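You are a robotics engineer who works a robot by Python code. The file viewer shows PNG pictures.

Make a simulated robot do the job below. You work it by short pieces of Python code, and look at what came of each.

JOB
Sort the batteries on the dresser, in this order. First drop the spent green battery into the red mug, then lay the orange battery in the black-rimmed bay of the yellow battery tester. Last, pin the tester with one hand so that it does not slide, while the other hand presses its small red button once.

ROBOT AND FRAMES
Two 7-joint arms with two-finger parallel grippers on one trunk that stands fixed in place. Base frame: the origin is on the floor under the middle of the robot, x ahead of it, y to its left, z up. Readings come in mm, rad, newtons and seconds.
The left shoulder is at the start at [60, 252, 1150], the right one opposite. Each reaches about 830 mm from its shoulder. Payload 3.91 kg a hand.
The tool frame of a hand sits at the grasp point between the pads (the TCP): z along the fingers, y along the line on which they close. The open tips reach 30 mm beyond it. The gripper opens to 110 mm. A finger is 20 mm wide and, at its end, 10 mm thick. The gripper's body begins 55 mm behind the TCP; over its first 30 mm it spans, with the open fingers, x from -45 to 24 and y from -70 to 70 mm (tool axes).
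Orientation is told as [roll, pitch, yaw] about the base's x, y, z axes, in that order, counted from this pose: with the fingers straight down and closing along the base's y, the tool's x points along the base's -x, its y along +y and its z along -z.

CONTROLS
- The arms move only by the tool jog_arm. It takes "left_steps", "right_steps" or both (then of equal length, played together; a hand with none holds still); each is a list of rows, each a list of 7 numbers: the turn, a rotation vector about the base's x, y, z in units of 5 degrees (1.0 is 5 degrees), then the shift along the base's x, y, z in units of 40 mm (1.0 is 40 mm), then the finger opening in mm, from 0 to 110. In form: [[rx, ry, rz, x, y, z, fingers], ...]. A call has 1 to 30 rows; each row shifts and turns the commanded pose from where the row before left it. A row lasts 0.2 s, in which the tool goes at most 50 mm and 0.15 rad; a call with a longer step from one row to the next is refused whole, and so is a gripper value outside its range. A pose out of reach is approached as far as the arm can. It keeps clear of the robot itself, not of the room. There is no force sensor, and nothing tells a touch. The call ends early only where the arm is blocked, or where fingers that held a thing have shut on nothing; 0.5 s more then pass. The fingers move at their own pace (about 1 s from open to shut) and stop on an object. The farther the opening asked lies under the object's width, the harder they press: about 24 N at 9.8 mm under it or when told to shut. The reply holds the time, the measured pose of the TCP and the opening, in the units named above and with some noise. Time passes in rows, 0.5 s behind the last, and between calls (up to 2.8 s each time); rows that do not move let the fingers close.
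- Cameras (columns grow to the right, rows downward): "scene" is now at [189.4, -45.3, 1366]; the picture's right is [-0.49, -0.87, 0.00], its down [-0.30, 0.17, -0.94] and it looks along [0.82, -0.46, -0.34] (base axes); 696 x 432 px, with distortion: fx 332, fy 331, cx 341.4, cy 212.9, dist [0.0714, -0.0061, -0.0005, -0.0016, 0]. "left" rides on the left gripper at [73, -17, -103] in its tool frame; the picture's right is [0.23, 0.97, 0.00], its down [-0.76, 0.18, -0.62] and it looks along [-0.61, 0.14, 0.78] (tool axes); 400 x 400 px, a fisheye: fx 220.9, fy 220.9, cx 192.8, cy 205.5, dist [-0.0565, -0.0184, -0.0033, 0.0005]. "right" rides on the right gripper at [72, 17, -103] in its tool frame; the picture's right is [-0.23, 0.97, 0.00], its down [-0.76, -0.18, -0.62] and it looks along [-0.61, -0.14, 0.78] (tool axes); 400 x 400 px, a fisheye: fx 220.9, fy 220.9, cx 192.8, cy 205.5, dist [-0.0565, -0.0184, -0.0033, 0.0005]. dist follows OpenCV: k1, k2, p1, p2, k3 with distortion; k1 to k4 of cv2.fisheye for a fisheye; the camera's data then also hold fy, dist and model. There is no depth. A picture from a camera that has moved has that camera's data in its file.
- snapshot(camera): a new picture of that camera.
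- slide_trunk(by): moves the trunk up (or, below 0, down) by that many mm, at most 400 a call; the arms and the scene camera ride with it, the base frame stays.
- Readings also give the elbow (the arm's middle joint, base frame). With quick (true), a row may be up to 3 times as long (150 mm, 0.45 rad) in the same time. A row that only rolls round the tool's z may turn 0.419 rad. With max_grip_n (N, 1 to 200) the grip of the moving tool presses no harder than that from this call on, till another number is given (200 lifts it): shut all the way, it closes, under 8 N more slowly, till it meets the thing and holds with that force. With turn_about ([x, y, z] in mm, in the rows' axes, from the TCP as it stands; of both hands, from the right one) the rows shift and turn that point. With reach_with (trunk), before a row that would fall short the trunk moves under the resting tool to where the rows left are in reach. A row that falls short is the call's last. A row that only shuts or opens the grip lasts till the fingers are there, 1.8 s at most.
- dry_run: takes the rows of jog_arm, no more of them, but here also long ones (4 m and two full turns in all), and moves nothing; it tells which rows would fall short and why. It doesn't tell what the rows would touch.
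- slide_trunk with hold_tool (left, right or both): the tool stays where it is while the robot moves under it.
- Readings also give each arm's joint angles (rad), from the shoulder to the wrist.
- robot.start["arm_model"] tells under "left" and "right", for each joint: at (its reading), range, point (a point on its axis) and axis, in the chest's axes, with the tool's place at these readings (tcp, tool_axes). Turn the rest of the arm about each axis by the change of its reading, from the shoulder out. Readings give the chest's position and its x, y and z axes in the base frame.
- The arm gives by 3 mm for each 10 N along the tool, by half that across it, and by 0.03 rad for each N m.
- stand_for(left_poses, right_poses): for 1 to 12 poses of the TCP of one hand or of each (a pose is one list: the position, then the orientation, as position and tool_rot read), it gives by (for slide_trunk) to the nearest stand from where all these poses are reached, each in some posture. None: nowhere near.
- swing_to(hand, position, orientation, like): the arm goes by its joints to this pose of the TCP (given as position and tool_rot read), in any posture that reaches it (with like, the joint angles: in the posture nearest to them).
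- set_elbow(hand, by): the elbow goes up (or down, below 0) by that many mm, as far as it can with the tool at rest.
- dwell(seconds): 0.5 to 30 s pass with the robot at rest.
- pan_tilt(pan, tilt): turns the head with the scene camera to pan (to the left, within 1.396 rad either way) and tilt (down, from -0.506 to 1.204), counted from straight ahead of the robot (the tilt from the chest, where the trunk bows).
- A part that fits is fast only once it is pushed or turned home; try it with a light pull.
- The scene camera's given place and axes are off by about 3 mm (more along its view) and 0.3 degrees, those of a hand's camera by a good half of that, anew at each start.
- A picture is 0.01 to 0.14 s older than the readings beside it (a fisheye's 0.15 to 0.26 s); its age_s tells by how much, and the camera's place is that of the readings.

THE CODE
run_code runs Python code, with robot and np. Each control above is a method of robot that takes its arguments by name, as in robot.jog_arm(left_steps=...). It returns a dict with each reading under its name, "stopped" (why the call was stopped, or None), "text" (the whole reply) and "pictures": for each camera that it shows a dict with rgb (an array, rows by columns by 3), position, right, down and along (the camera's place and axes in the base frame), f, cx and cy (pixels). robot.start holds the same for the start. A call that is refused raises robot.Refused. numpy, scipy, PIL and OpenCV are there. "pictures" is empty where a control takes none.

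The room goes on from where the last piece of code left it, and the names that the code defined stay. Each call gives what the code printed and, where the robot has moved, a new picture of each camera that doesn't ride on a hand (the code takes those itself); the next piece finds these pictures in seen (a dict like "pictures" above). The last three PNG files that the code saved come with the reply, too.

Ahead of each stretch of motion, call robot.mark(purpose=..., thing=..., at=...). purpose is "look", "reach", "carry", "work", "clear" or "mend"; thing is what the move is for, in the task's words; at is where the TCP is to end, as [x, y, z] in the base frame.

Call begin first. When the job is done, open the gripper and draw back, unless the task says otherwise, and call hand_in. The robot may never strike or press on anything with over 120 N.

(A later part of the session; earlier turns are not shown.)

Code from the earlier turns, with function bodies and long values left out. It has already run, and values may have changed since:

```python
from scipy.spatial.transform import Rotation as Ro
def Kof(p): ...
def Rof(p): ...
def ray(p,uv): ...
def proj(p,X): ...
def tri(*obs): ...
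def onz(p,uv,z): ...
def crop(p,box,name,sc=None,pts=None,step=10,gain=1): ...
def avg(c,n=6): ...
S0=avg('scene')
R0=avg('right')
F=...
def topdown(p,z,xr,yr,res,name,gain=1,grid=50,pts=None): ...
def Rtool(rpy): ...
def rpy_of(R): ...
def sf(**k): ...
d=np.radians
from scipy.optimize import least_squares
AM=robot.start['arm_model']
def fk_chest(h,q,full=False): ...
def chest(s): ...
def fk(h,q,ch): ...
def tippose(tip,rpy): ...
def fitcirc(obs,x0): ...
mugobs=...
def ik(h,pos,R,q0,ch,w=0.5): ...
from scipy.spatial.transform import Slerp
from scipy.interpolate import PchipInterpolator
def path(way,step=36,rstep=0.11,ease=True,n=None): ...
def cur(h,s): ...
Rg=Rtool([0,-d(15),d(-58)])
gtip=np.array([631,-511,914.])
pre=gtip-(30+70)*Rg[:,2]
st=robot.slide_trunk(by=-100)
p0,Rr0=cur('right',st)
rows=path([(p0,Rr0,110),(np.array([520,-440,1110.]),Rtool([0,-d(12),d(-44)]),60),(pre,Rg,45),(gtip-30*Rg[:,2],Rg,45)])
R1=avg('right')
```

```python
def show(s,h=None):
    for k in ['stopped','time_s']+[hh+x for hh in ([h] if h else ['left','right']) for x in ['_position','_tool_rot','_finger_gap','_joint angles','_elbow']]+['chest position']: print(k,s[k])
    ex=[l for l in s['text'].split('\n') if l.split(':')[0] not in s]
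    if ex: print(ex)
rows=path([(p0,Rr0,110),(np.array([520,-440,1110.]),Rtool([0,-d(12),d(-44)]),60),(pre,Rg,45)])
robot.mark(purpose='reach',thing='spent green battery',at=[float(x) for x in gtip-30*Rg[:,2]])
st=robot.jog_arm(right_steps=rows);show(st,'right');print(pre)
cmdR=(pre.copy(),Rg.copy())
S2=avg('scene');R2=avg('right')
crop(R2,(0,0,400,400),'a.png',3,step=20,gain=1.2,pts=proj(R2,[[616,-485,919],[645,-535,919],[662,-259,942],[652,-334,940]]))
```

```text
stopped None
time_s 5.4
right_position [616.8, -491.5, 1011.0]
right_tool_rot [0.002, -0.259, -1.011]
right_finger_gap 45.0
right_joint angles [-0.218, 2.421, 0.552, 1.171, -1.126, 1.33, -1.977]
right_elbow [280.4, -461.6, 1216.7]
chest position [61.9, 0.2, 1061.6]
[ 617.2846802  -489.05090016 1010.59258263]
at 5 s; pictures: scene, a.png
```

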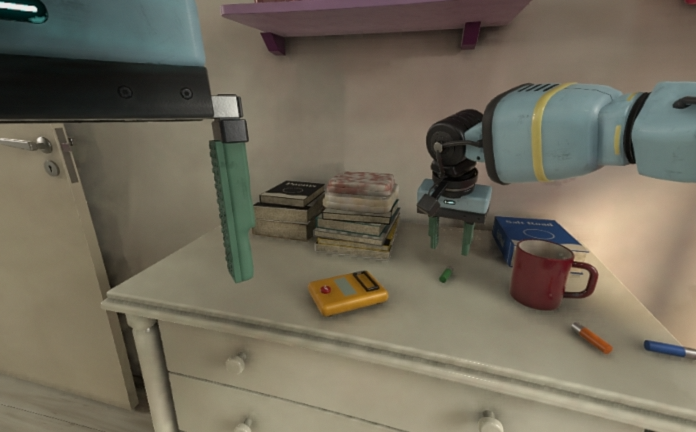

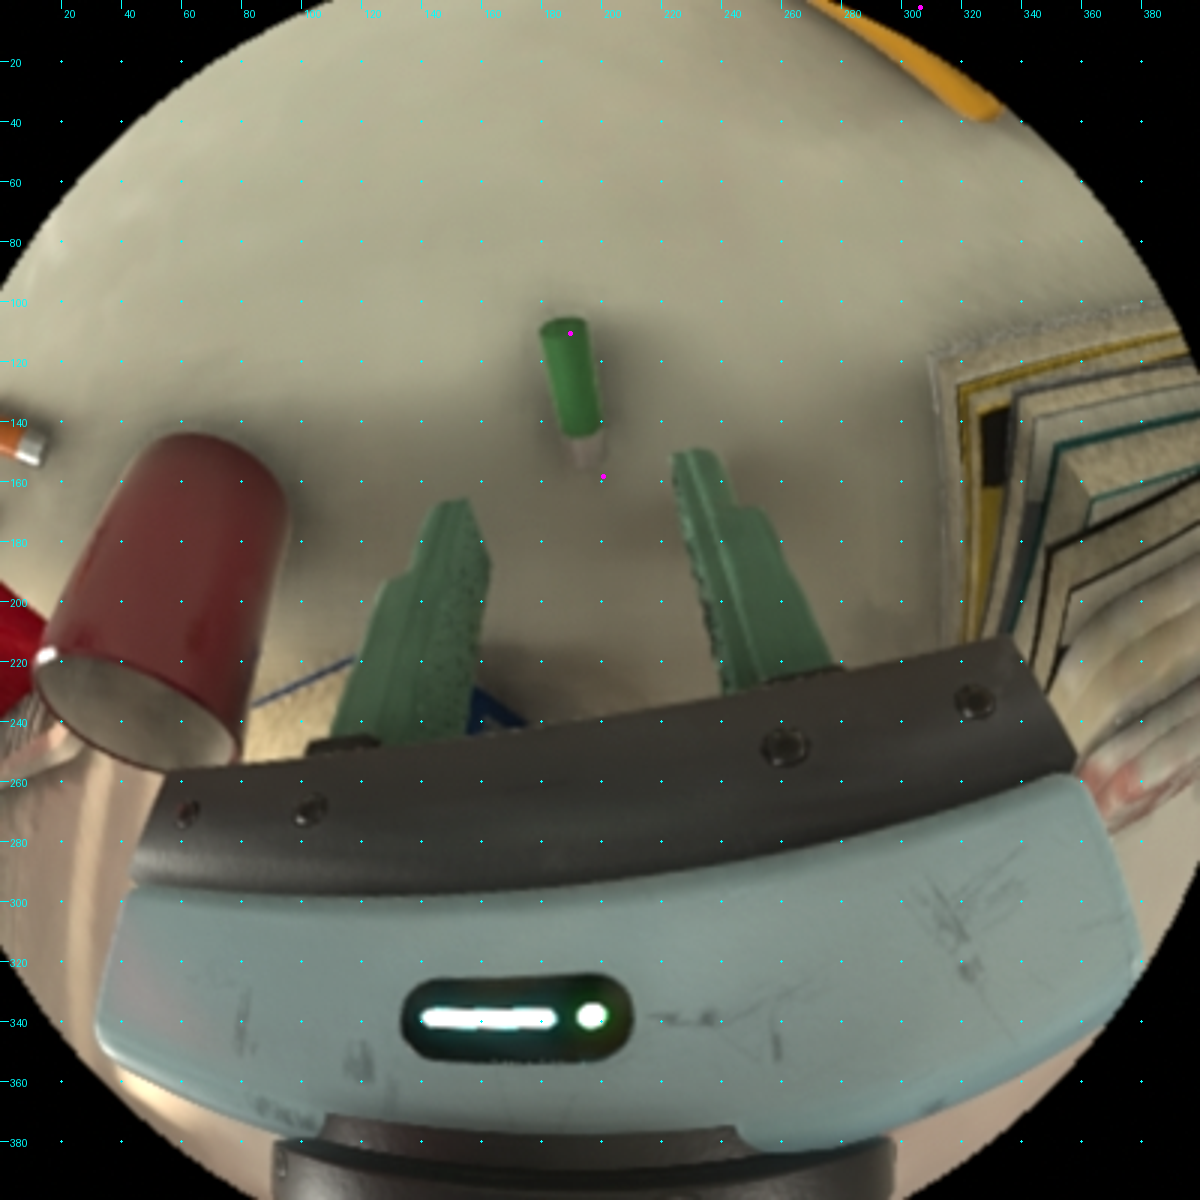

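```python
def meas(h,n=8):
    rs=[robot.snapshot(camera=h) for i in range(n)]
    return np.mean([r[h+'_position'] for r in rs],0),Rtool(np.mean([r[h+'_tool_rot'] for r in rs],0)),np.mean([r[h+'_finger_gap'] for r in rs]),np.std([r[h+'_position'] for r in rs],0)
try:
    M2=meas('right');print(M2)
except Exception as e: print('err',e,robot.snapshot(camera='right').keys())
def fingerpts(pos,R,g):
    return np.array([pos+R@np.array([x,s*(g/2+y),30]) for s in (1,-1) for x in (10,-10) for y in (0,10)])
pp,RR=cur('right',st)
fp=fingerpts(pp,RR,45)
crop(R2,(125,95,255,205),'a.png',9,gain=1.5,pts=proj(R2,fp))
crop(S2,(415,215,490,295),'b.png',13,gain=1.8,pts=proj(S2,fp))
print({k:v for k,v in R2.items() if k!='rgb'},{k:v for k,v in S2.items() if k!='rgb'})
```

```text
err 'right_position' dict_keys(['stopped', 'text', 'taken', 'pictures'])
{'position': array([ 578.4, -400.4, 1090.7]), 'right': array([0.9419, 0.3307, 0.0585]), 'down': array([ 0.1544, -0.5814,  0.7988]), 'along': array([ 0.2982, -0.7435, -0.5987]), 'f': 220.9, 'cx': 192.8, 'cy': 205.5, 'fy': 220.9, 'dist': array([-0.0565, -0.0184, -0.0033,  0.0005]), 'model': 'fisheye', 'age_s': 0.245} {'position': array([ 223.1,  -45.2, 1259.6]), 'right': array([-4.870e-01, -8.734e-01,  1.000e-04]), 'down': array([-0.2995,  0.1669, -0.9394]), 'along': array([ 0.8204, -0.4575, -0.3428]), 'f': 332.0, 'cx': 341.4, 'cy': 212.9, 'fy': 331.0, 'dist': array([ 0.0714, -0.0061, -0.0005, -0.0016,  0.    ]), 'model': 'radial', 'age_s': 0.082}
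at 5 s; pictures: a.png, b.png
```

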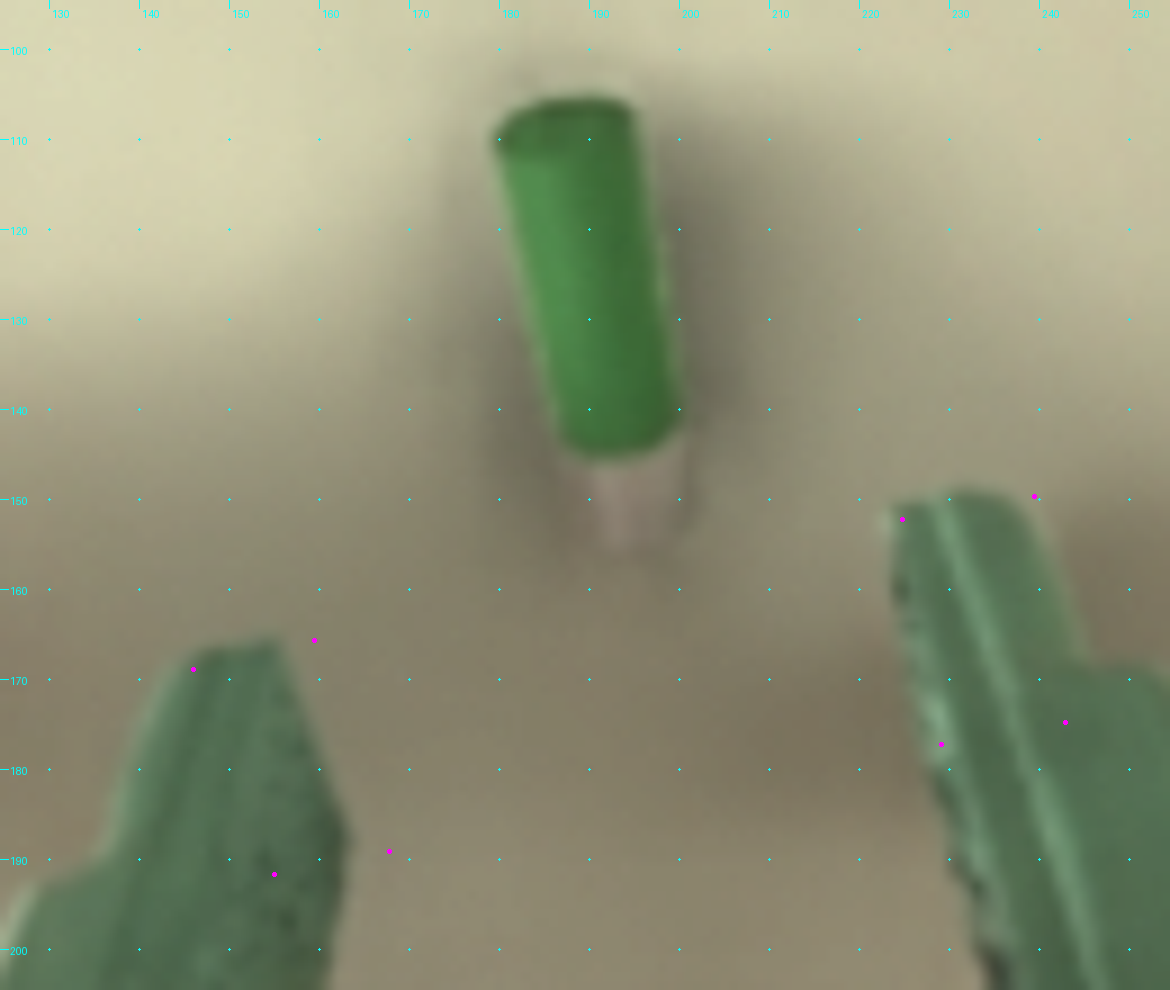

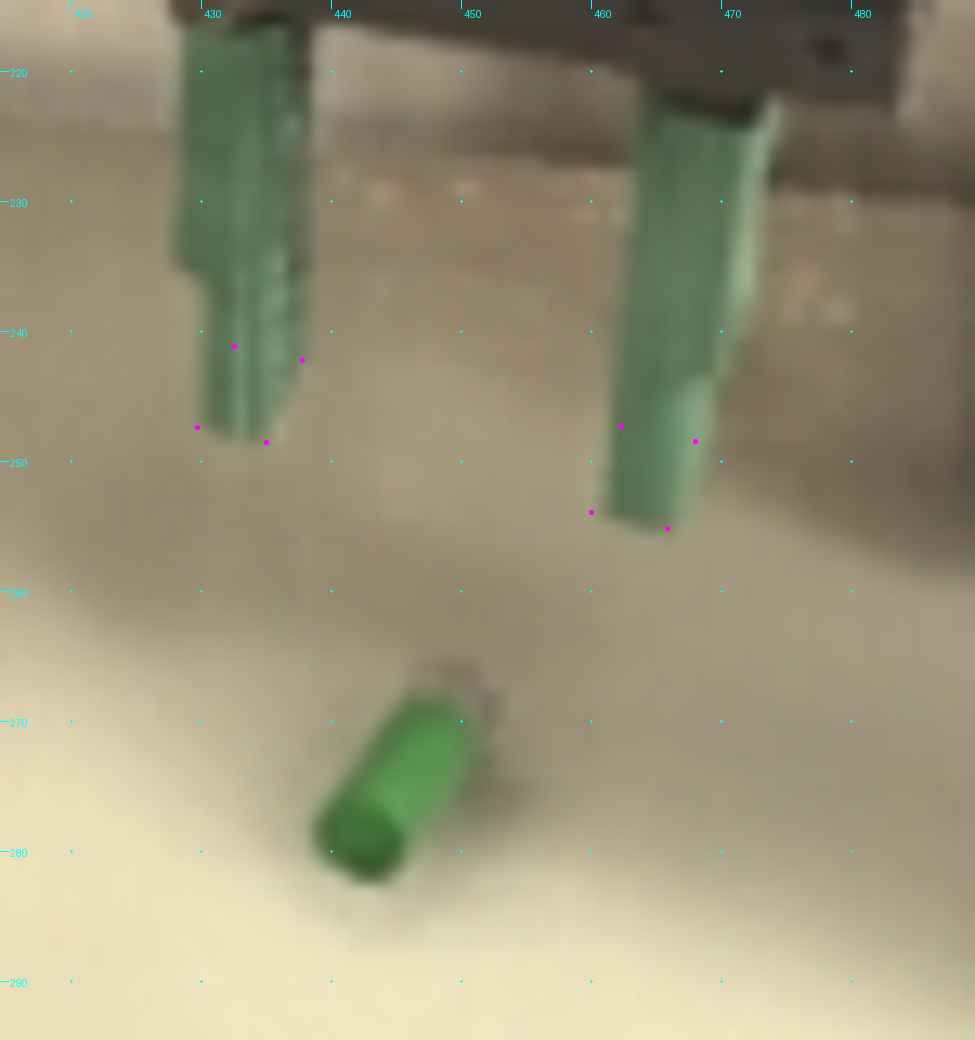

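```python
crop(S2,(300,260,395,325),'a.png',13,gain=1.4,step=5)
crop(S2,(560,310,696,370),'b.png',10,gain=1.3)
crop(R2,(0,125,105,265),'c.png',8,gain=1.4)
```

```text
at 5 s; pictures: a.png, b.png, c.png
```

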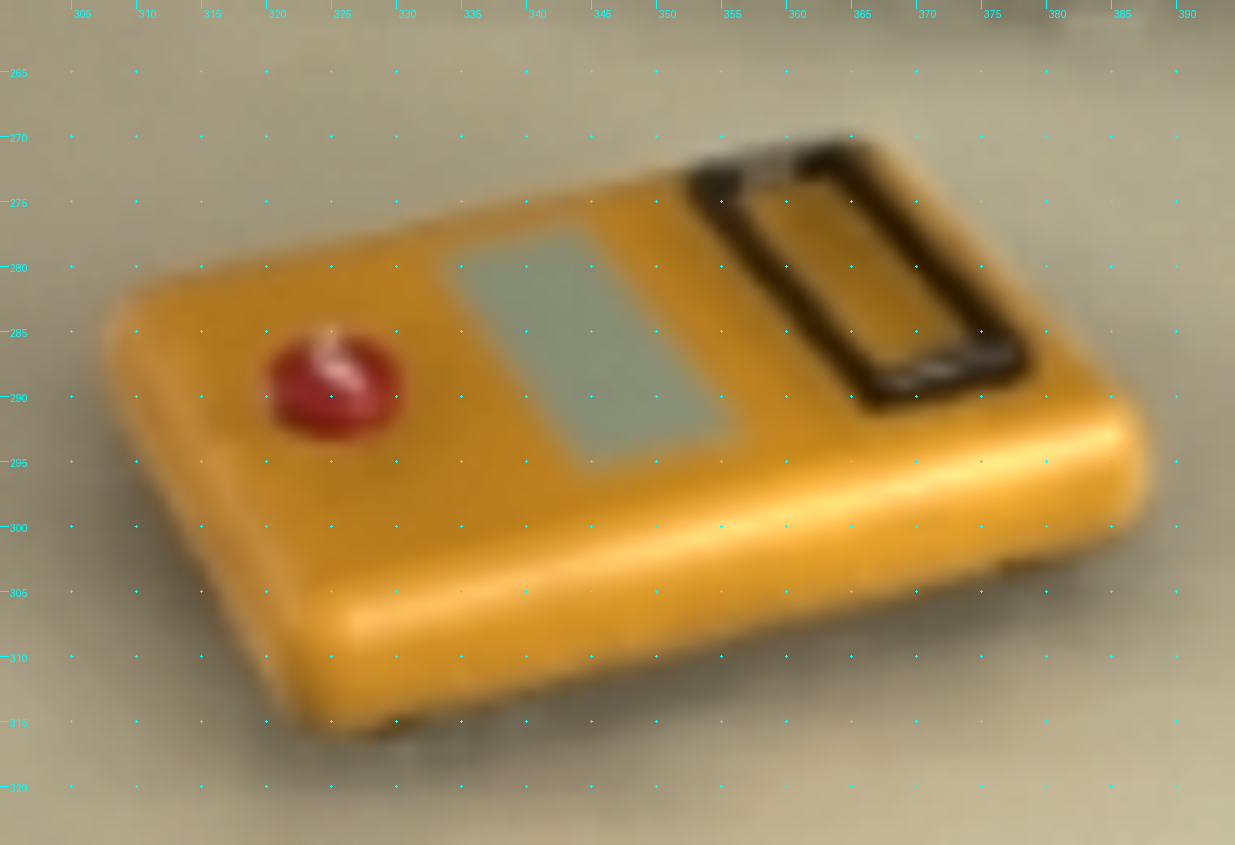

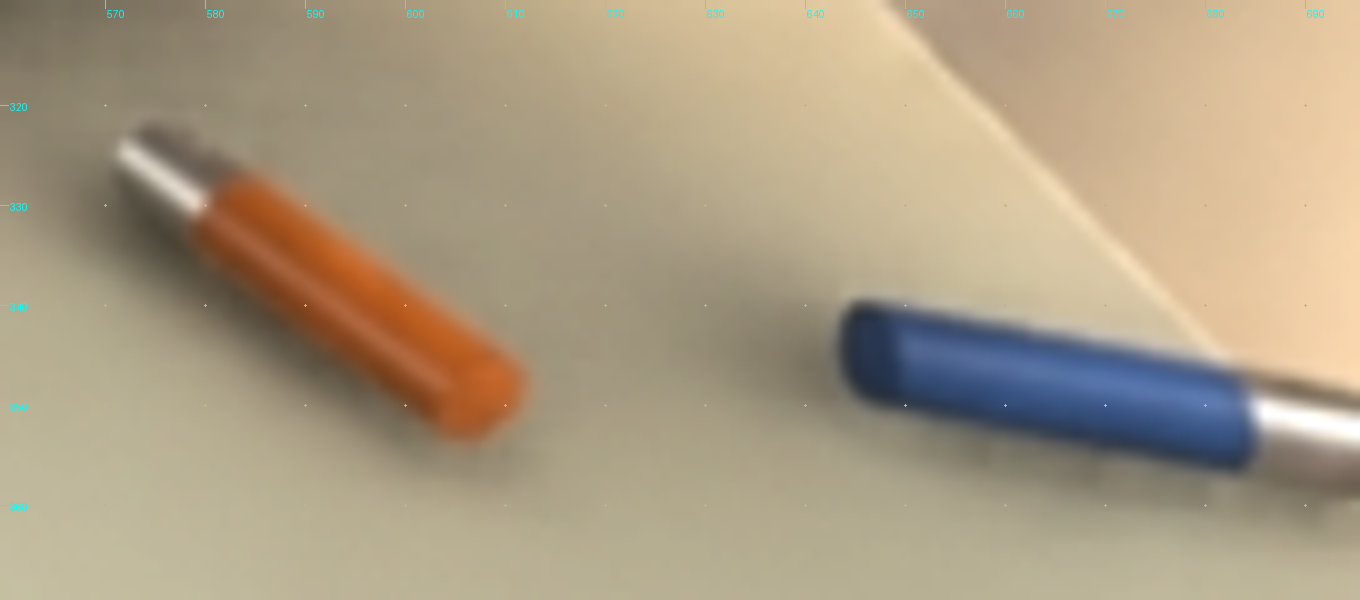

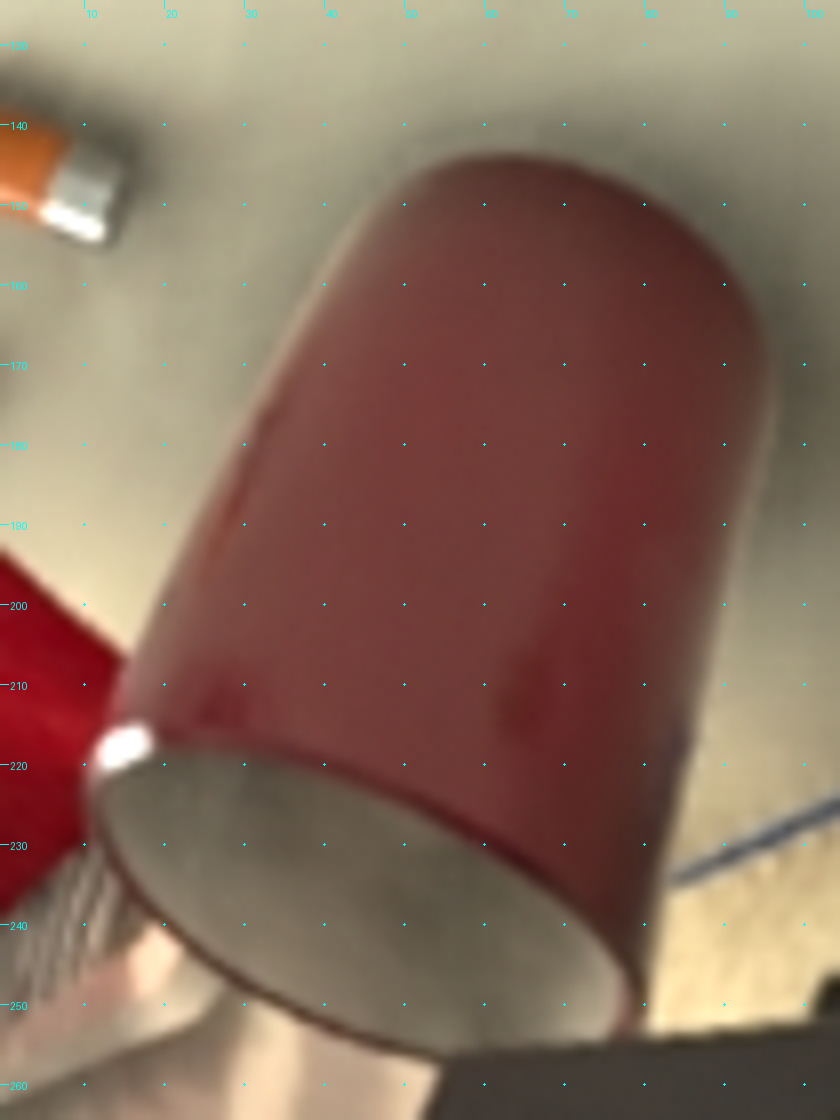

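```python
def adj(p,x):
    q=dict(p);R=Rof(p);q['position']=np.array(p['position'])+R@x[:3];R2_=R@Ro.from_rotvec(x[3:]).as_matrix()
    q['right'],q['down'],q['along']=R2_.T;return q
V={'S0':S0,'S2':S2,'R0':R0,'R2':R2,'R1':R1}
OB={k:{'S0':a,'R0':b} for k,(a,b) in F.items() if k!='mug rim'}
OB['green split']=OB.pop('green far(green end)')
OB['green near'].update(R2=(187.2,108.7),S2=(442.2,279.2))
OB['green split'].update(R2=(193.4,141.8),S2=(447.7,271.2))
OB['green far']=dict(R2=(195.2,152.5),S2=(449.4,268.5),S0=(432.5,304.5))
OB['orange near'].update(S2=(607.3,348.7),R1=(118.2,174.8))
OB['orange split'].update(S2=(582.5,331),R2=(6.3,146))
OB['orange far'].update(S2=(575,325.7),R2=(13.6,149.2))
OB['blue end'].update(S2=(646.4,344.7),R1=(94.7,174.4))
OB['blue split'].update(S2=(682.5,351.7),R1=(81.5,168.5))
OB['button'].update(S2=(325.3,288.2))
OB['disp'].update(S2=(344.7,286))
OB['bay c'].update(S2=(365.3,280))
OB['bay near L'].update(S2=(366,291))
OB['bay near R'].update(S2=(379.2,288))
OB['bay far L'].update(S2=(352,273))
OB['bay far R'].update(S2=(364.8,270.5))
KN=[('S2',fp[0],(435,248.6)),('S2',fp[1],(430,247.6)),('S2',fp[4],(460.8,254.2)),('S2',fp[5],(466,255.6))]
def ftip(pos,R,g,x): return pos+R@np.array([x,g,30])
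pr0=cur('right',robot.start)
KN+=[('R2',(fp[0]+fp[4])/2,proj(R2,(fp[0]+fp[4])/2)[0]+np.array([-2.6,-0.6]))]
MUG={'S0':mugobs[0][1],'R0':mugobs[1][1],'R2':[(11.8,225),(20,218.3),(35,219.5),(50,225),(65,233.5),(76,244),(78,250),(50,255.5),(35,250.5),(20,239.5)]}
SAMEZ=['green near','green split','green far','orange near','orange split','orange far','blue end','blue split']
def BA(verbose=True):
    names=list(OB);X0=[tri(*[(V[v],uv) for v,uv in OB[k].items()])[0] for k in names]
    def f(x,rep=False):
        C={'S':x[:6],'R':x[6:12],'L':x[12:18]};W={v:adj(V[v],C[v[0]]) for v in V};mug=x[18:22];Xs=x[22:].reshape(-1,3)
        r=[x[:3]/[2,2,3],x[3:6]/d(.25),x[6:9]/1.3,x[9:12]/d(.15),x[12:15]/1.3,x[15:18]/d(.15)]
        for k,X in zip(names,Xs):
            e={v:proj(W[v],X)[0]-uv for v,uv in OB[k].items()}
            r+=[q/0.6 for q in e.values()]
            if rep: print(k,X.round(1),{v:tuple(float(a) for a in q.round(1)) for v,q in e.items()})
        for v,X,uv in KN: r.append((proj(W[v],X)[0]-uv)/(0.6 if v[0]=='S' else 1))
        for v,pts in MUG.items():
            for uv in pts:
                o,dd=ray(W[v],uv);X=o+dd*(mug[2]-o[2])/dd[2]; r.append([(np.hypot(*(X[:2]-mug[:2]))-mug[3])/1.5])
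        z=np.array([Xs[names.index(k)][2] for k in SAMEZ]);r.append((z-z.mean())/.5)
        return np.concatenate(r)
    s=least_squares(f,np.r_[np.zeros(18),504,-587,1008,36,np.ravel(X0)],loss='soft_l1',x_scale='jac')
    if verbose: f(s.x,True)
    x=s.x;print('cam',[(x[i:i+3].round(1),np.degrees(x[i+3:i+6]).round(2)) for i in (0,6,12)],'mug',x[18:22].round(1))
    return {'S':x[:6],'R':x[6:12],'L':x[12:18]},x[18:22],dict(zip(names,x[22:].reshape(-1,3)))
CAL,mug,XS=BA()
for a,b in [('green near','green far'),('green near','green split'),('orange near','orange far')]:
    v=XS[b]-XS[a];print(a,np.linalg.norm(v),np.degrees(np.arctan2(v[1],v[0])),(XS[a]+XS[b])/2)
q=adj(R2,CAL['R']);o,d1=ray(q,(183,127));o,d2=ray(q,(197.6,124.5));print('dia',np.linalg.norm(d1-d2)*np.linalg.norm((XS['green near']+XS['green split'])/2-o))
```

```text
button [ 658.5 -257.1  948. ] {'S0': (0.1, 0.3), 'R0': (0.1, 0.5), 'S2': (0.0, -0.1)}
disp [ 654.5 -292.4  943.2] {'S0': (0.0, -0.2), 'R0': (0.0, -0.1), 'S2': (0.0, 0.1)}
bay c [ 648.3 -330.8  947.1] {'S0': (-0.0, 0.0), 'R0': (0.2, 0.4), 'S2': (0.2, 0.1)}
bay near L [ 621.2 -315.1  945.6] {'S0': (-0.4, 0.2), 'R0': (0.0, 0.3), 'S2': (0.4, -0.1)}
bay near R [ 619.9 -340.2  944. ] {'S0': (0.2, 0.1), 'R0': (0.2, 0.7), 'S2': (-0.0, 0.2)}
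bay far L [ 680.1 -322.1  948.1] {'S0': (-0.0, 0.4), 'R0': (-0.1, 0.1), 'S2': (-0.0, -0.3)}
bay far R [ 678.5 -348.   946.7] {'S0': (0.6, 0.3), 'R0': (0.1, 0.3), 'S2': (-0.4, -0.1)}
green near [ 613.8 -481.4  924.4] {'S0': (-0.1, 0.0), 'R0': (-0.3, 0.1), 'R2': (-0.1, -0.1), 'S2': (-0.1, -0.2)}
orange near [ 379.8 -546.   924.5] {'S0': (0.4, 0.5), 'R0': (-0.2, 0.8), 'S2': (-0.2, 0.1), 'R1': (0.2, 0.8)}
orange split [ 414.1 -555.2  924.7] {'S0': (-0.1, 1.2), 'R0': (0.3, -1.0), 'S2': (-0.2, 0.0), 'R2': (0.4, 1.0)}
orange far [ 426.2 -559.3  924.4] {'S0': (-0.0, 0.7), 'R0': (0.3, -0.8), 'S2': (-0.4, -0.4), 'R2': (-0.1, 0.7)}
blue end [ 360.7 -602.3  924.5] {'S0': (-0.2, 0.2), 'R0': (-0.3, 0.2), 'S2': (0.1, -0.0), 'R1': (0.1, 0.0)}
blue split [ 334.3 -628.9  924.5] {'S0': (-1.0, 0.2), 'R0': (-0.9, -0.4), 'S2': (0.2, -0.4), 'R1': (-0.1, -0.6)}
green split [ 630.9 -513.8  924.4] {'S0': (0.1, -0.3), 'R0': (0.4, -0.3), 'R2': (-0.0, -0.1), 'S2': (0.1, -0.3)}
green far [ 637.  -525.4  924.4] {'R2': (0.1, -0.4), 'S2': (0.3, -0.4), 'S0': (0.3, -0.4)}
cam [(array([-0.1,  0.4,  1. ]), array([ 0.03, -0.03, -0.15])), (array([ 0.5, -0.2,  0.2]), array([-0.24,  0.32,  0.08])), (array([-0.,  0.,  0.]), array([-0.,  0., -0.]))] mug [ 503.  -583.4 1012.1   36.6]
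green near 49.6958173100763 -62.13314460341497 [ 625.38091667 -503.38722294  924.40634198]
green near 36.65339398908782 -62.14988071347923 [ 622.32803996 -497.62472049  924.39346485]
orange near 48.19620029145193 -15.899014532004928 [ 402.98100324 -552.65010636  924.46250944]
dia 13.050130132757195
at 5 s; pictures: none, as the robot has not moved
```

```python
def posefromcam(p,h='right'):
    return p['position']
gc=np.array([625.4,-503.4,924.4])
for t in [0,4,8,12]:
    Rg=Rtool([0,-d(t),d(-62)]);gp=gc+4*Rg[:,2]-30*Rg[:,2]
    p0,Rr0=cur('right',st)
    rows=path([(p0,Rr0,45),(gp,Rg,36)],step=18)
    q,e=ik('right',gp,Rg,st['right_joint angles'],chest(st))
    print(t,gp.round(1),len(rows),robot.dry_run(right_steps=rows)['text'],q.round(2),round(e,2))
print(R2['position']-RR@np.array([72,17,-103]),st['right_position'],R0['position']-pr0[1]@np.array([72,17,-103]),pr0[0])
```

```text
0 [ 625.4 -503.4  950.4] 5 every row is in reach [-0.48  2.43  0.66  0.84 -0.91  1.45 -2.14] 0.0
4 [ 624.5 -501.8  950.3] 5 every row is in reach [-0.43  2.42  0.62  0.95 -0.97  1.38 -2.08] 0.0
8 [ 623.7 -500.2  950.1] 5 every row is in reach [-0.39  2.41  0.59  1.04 -1.03  1.32 -2.01] 0.0
12 [ 622.9 -498.6  949.8] 5 every row is in reach [-0.35  2.41  0.55  1.13 -1.1   1.26 -1.94] 0.0
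[ 615.13979001 -490.65364517 1009.54294631] [616.8, -491.5, 1011.0] [ 254.38881976 -348.87219734 1324.4442059 ] [ 254.7 -349.  1325.5]
at 5 s; pictures: scene
```

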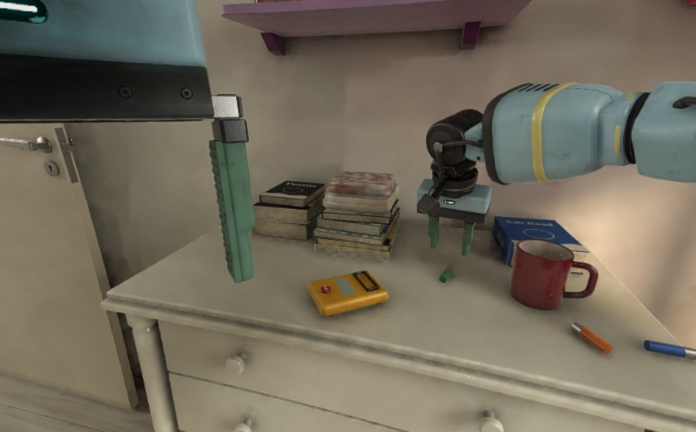

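```python
Rg=Rtool([0,-d(4),d(-62)]);gp=gc+3.8*Rg[:,2]-30*Rg[:,2]
rows=path([(np.array([616.2,-490.9,1010.7]),cmdR[1],45),(gp,Rg,32)],step=16)
robot.mark(purpose='reach',thing='spent green battery',at=[float(x) for x in gp])
st=robot.jog_arm(right_steps=rows);show(st,'right');print(gp)
cmdR=(gp.copy(),Rg.copy())
S3=avg('scene');R3=avg('right');st3=st
pp,RR=cur('right',st);fp3=fingerpts(pp,RR,32)
crop(R3,(110,110,280,260),'a.png',6,gain=1.5,pts=proj(adj(R3,CAL['R']),np.vstack([fp3,XS['green near'],XS['green split'],XS['green far']])))
crop(S3,(410,235,485,305),'b.png',13,gain=1.8,pts=proj(adj(S3,CAL['S']),fp3))
```

```text
stopped None
time_s 7.2
right_position [625.9, -500.7, 949.8]
right_tool_rot [0.004, -0.067, -1.085]
right_finger_gap 31.1
right_joint angles [-0.436, 2.429, 0.614, 0.939, -0.955, 1.375, -2.082]
right_elbow [316.4, -456.2, 1171.0]
chest position [61.9, 0.2, 1061.6]
[ 624.54198456 -501.78630766  950.53617812]
at 7 s; pictures: scene, a.png, b.png
```

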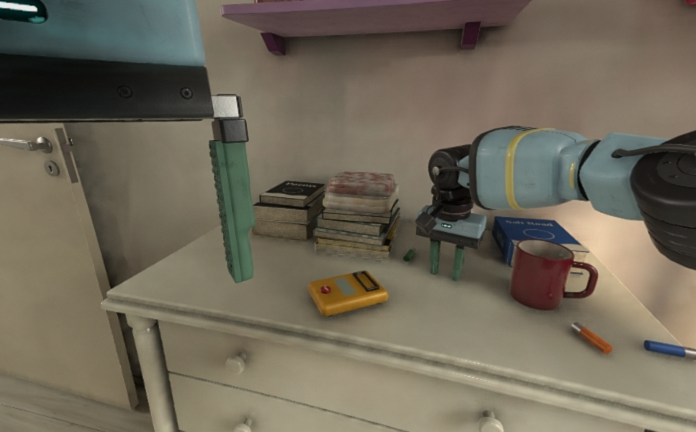

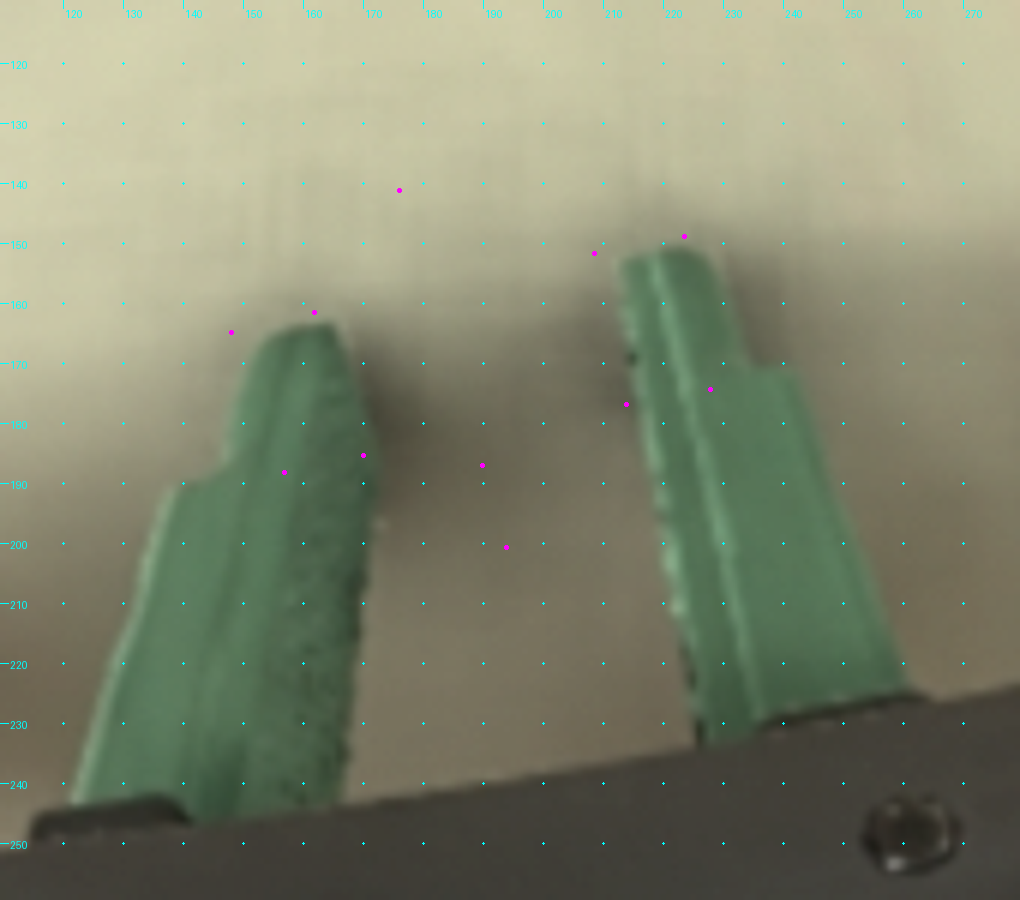

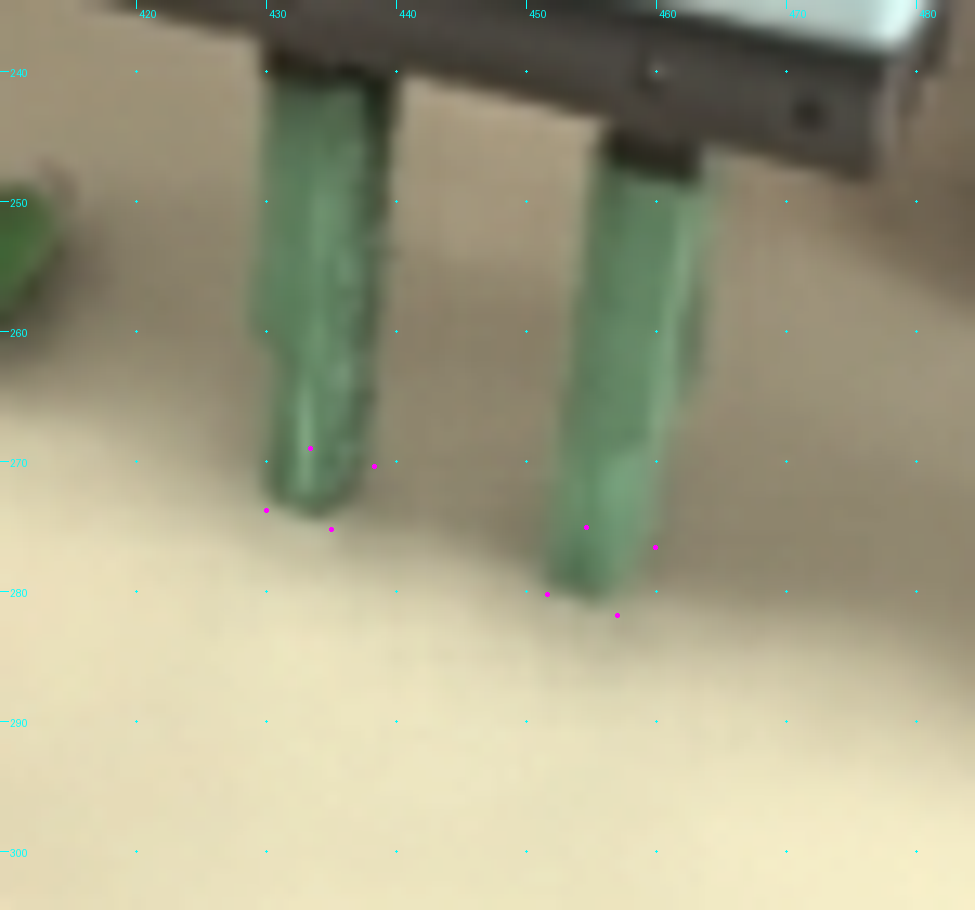

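```python
S3b=avg('scene');R3b=avg('right')
crop(R3b,(0,0,400,400),'a.png',3,step=20,gain=1.3)
crop(S3b,(360,215,470,295),'b.png',11,gain=1.8)
topdown(adj(S3b,CAL['S']),919,(520,920),(-700,-300),0.4,'c.png',1.6,grid=20)
print(np.abs(S3b['rgb'][240:270,395:425].astype(float)-S3['rgb'][240:270,395:425]).max(), R3['position'],R3b['position'])
```

```text
2.0 [ 605.2 -422.9 1047. ] [ 605.2 -422.9 1047. ]
at 7 s; pictures: a.png, b.png, c.png
```

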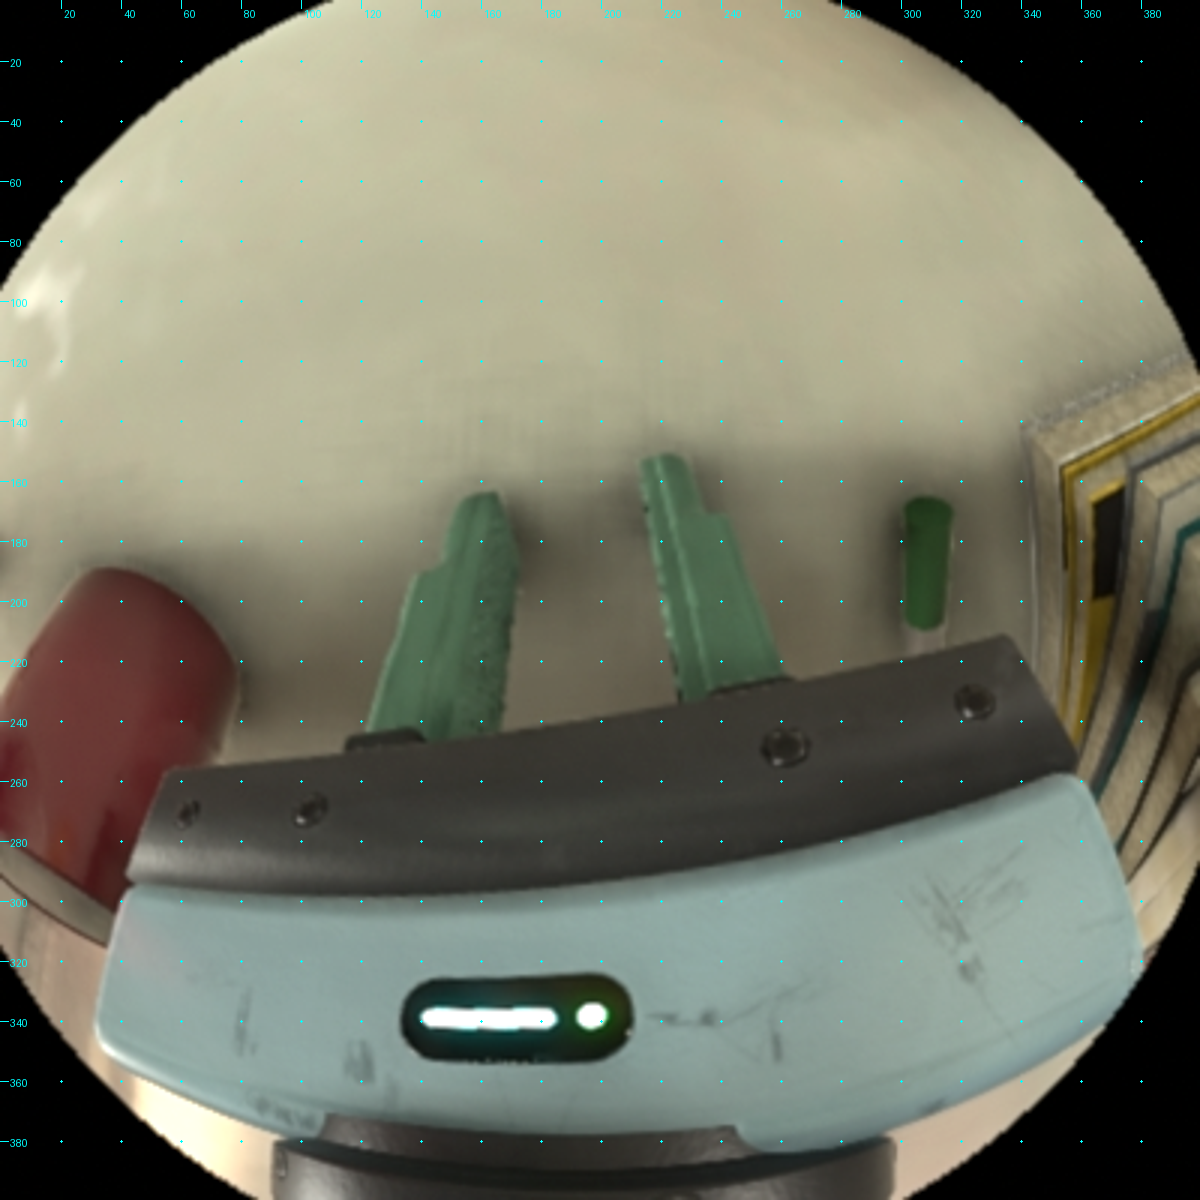

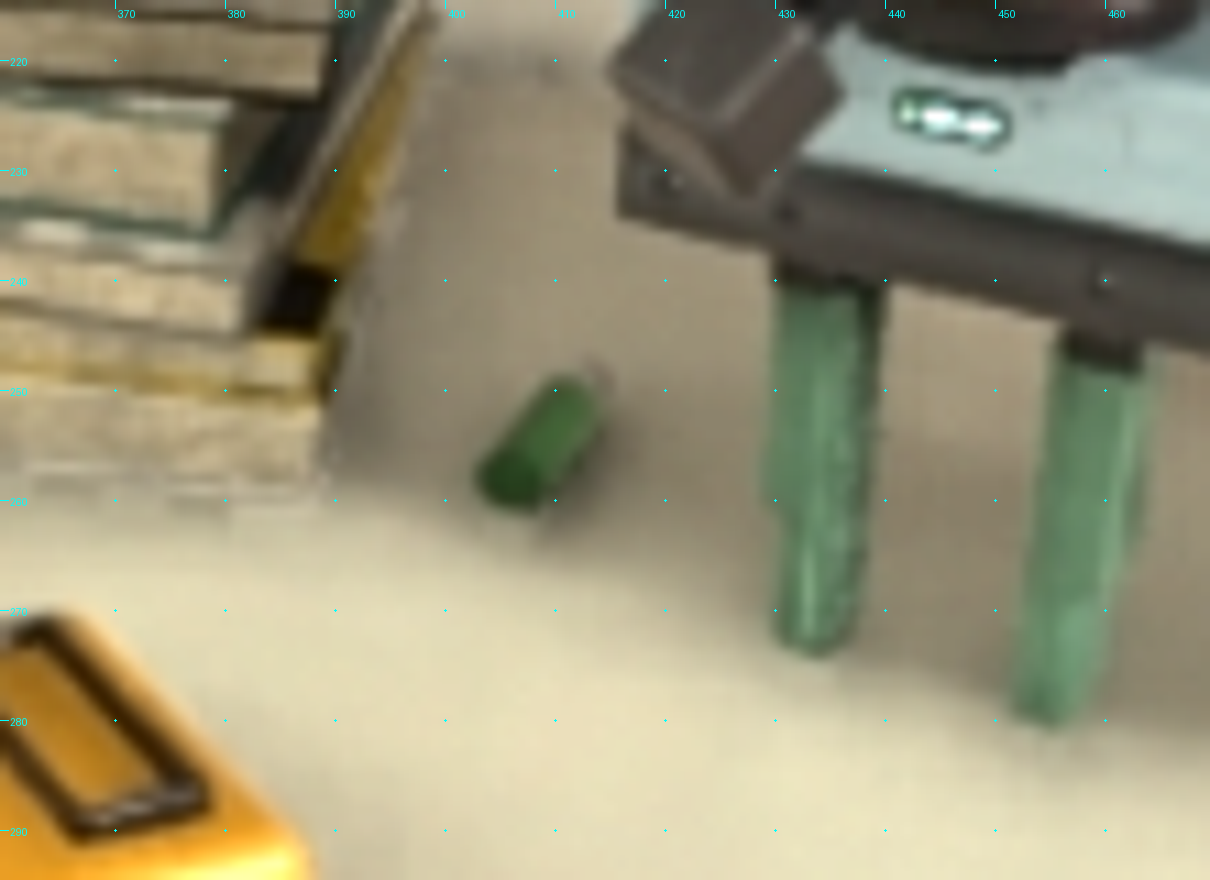

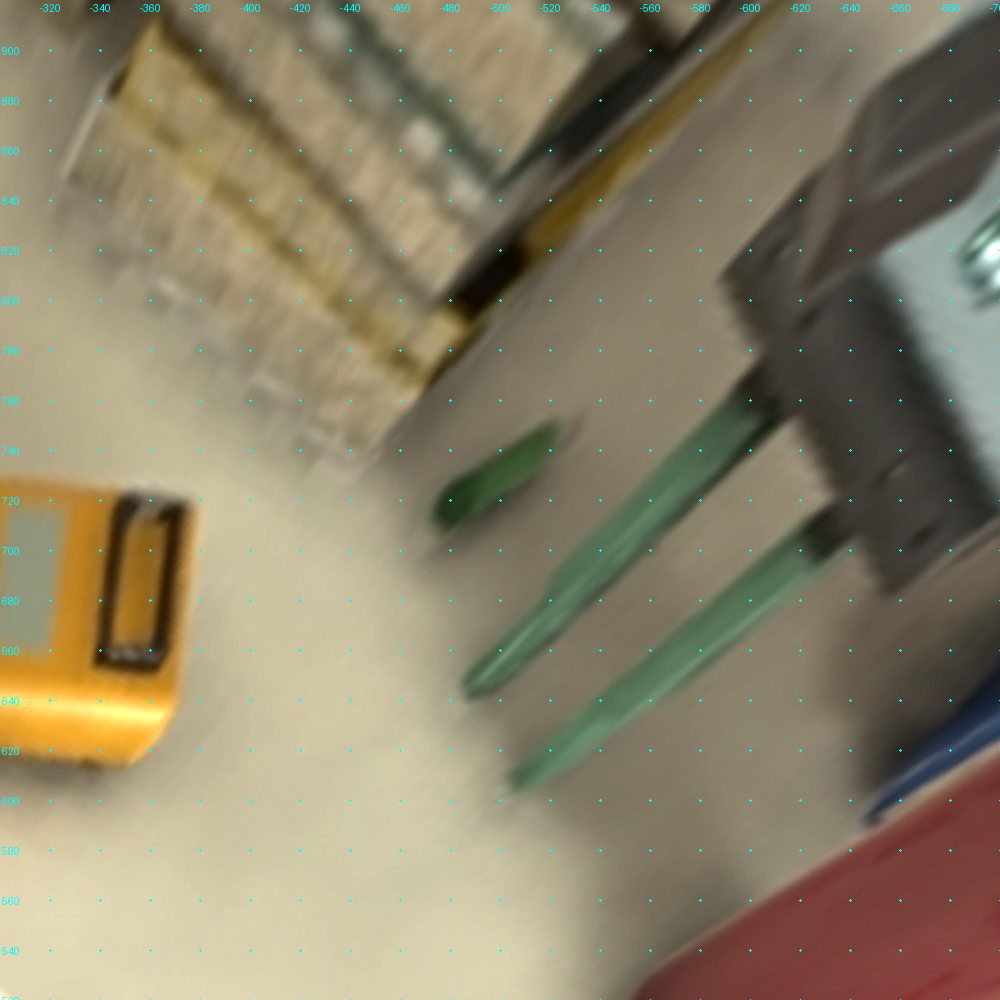

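```python
crop(S0,(300,195,405,305),'a.png',9,gain=1.6)
crop(S2,(305,160,415,270),'b.png',9,gain=1.6)
crop(R2,(290,90,400,300),'c.png',6,gain=1.5)
V.update(S3=S3,R3=R3)
OB['g2 near']=dict(S3=(405.6,258),R3=(308.5,169))
OB['g2 split']=dict(S3=(411,251.5),R3=(307.7,206))
for k in ['g2 near','g2 split']: print(k,tri(*[(adj(V[v],CAL[v[0]]),uv) for v,uv in OB[k].items()]),[onz(adj(V[v],CAL[v[0]]),uv,924.4) for v,uv in OB[k].items()])
```

```text
g2 near (array([ 710.2, -473.3,  926.1]), [0.2, 0.2]) [array([ 712.9, -475.5,  924.4]), array([ 711.4, -474.1,  924.4])]
g2 split (array([ 734.9, -508.4,  922.7]), [0.6, 0.6]) [array([ 731.4, -505.9,  924.4]), array([ 733.8, -507. ,  924.4])]
at 7 s; pictures: a.png, b.png, c.png
```

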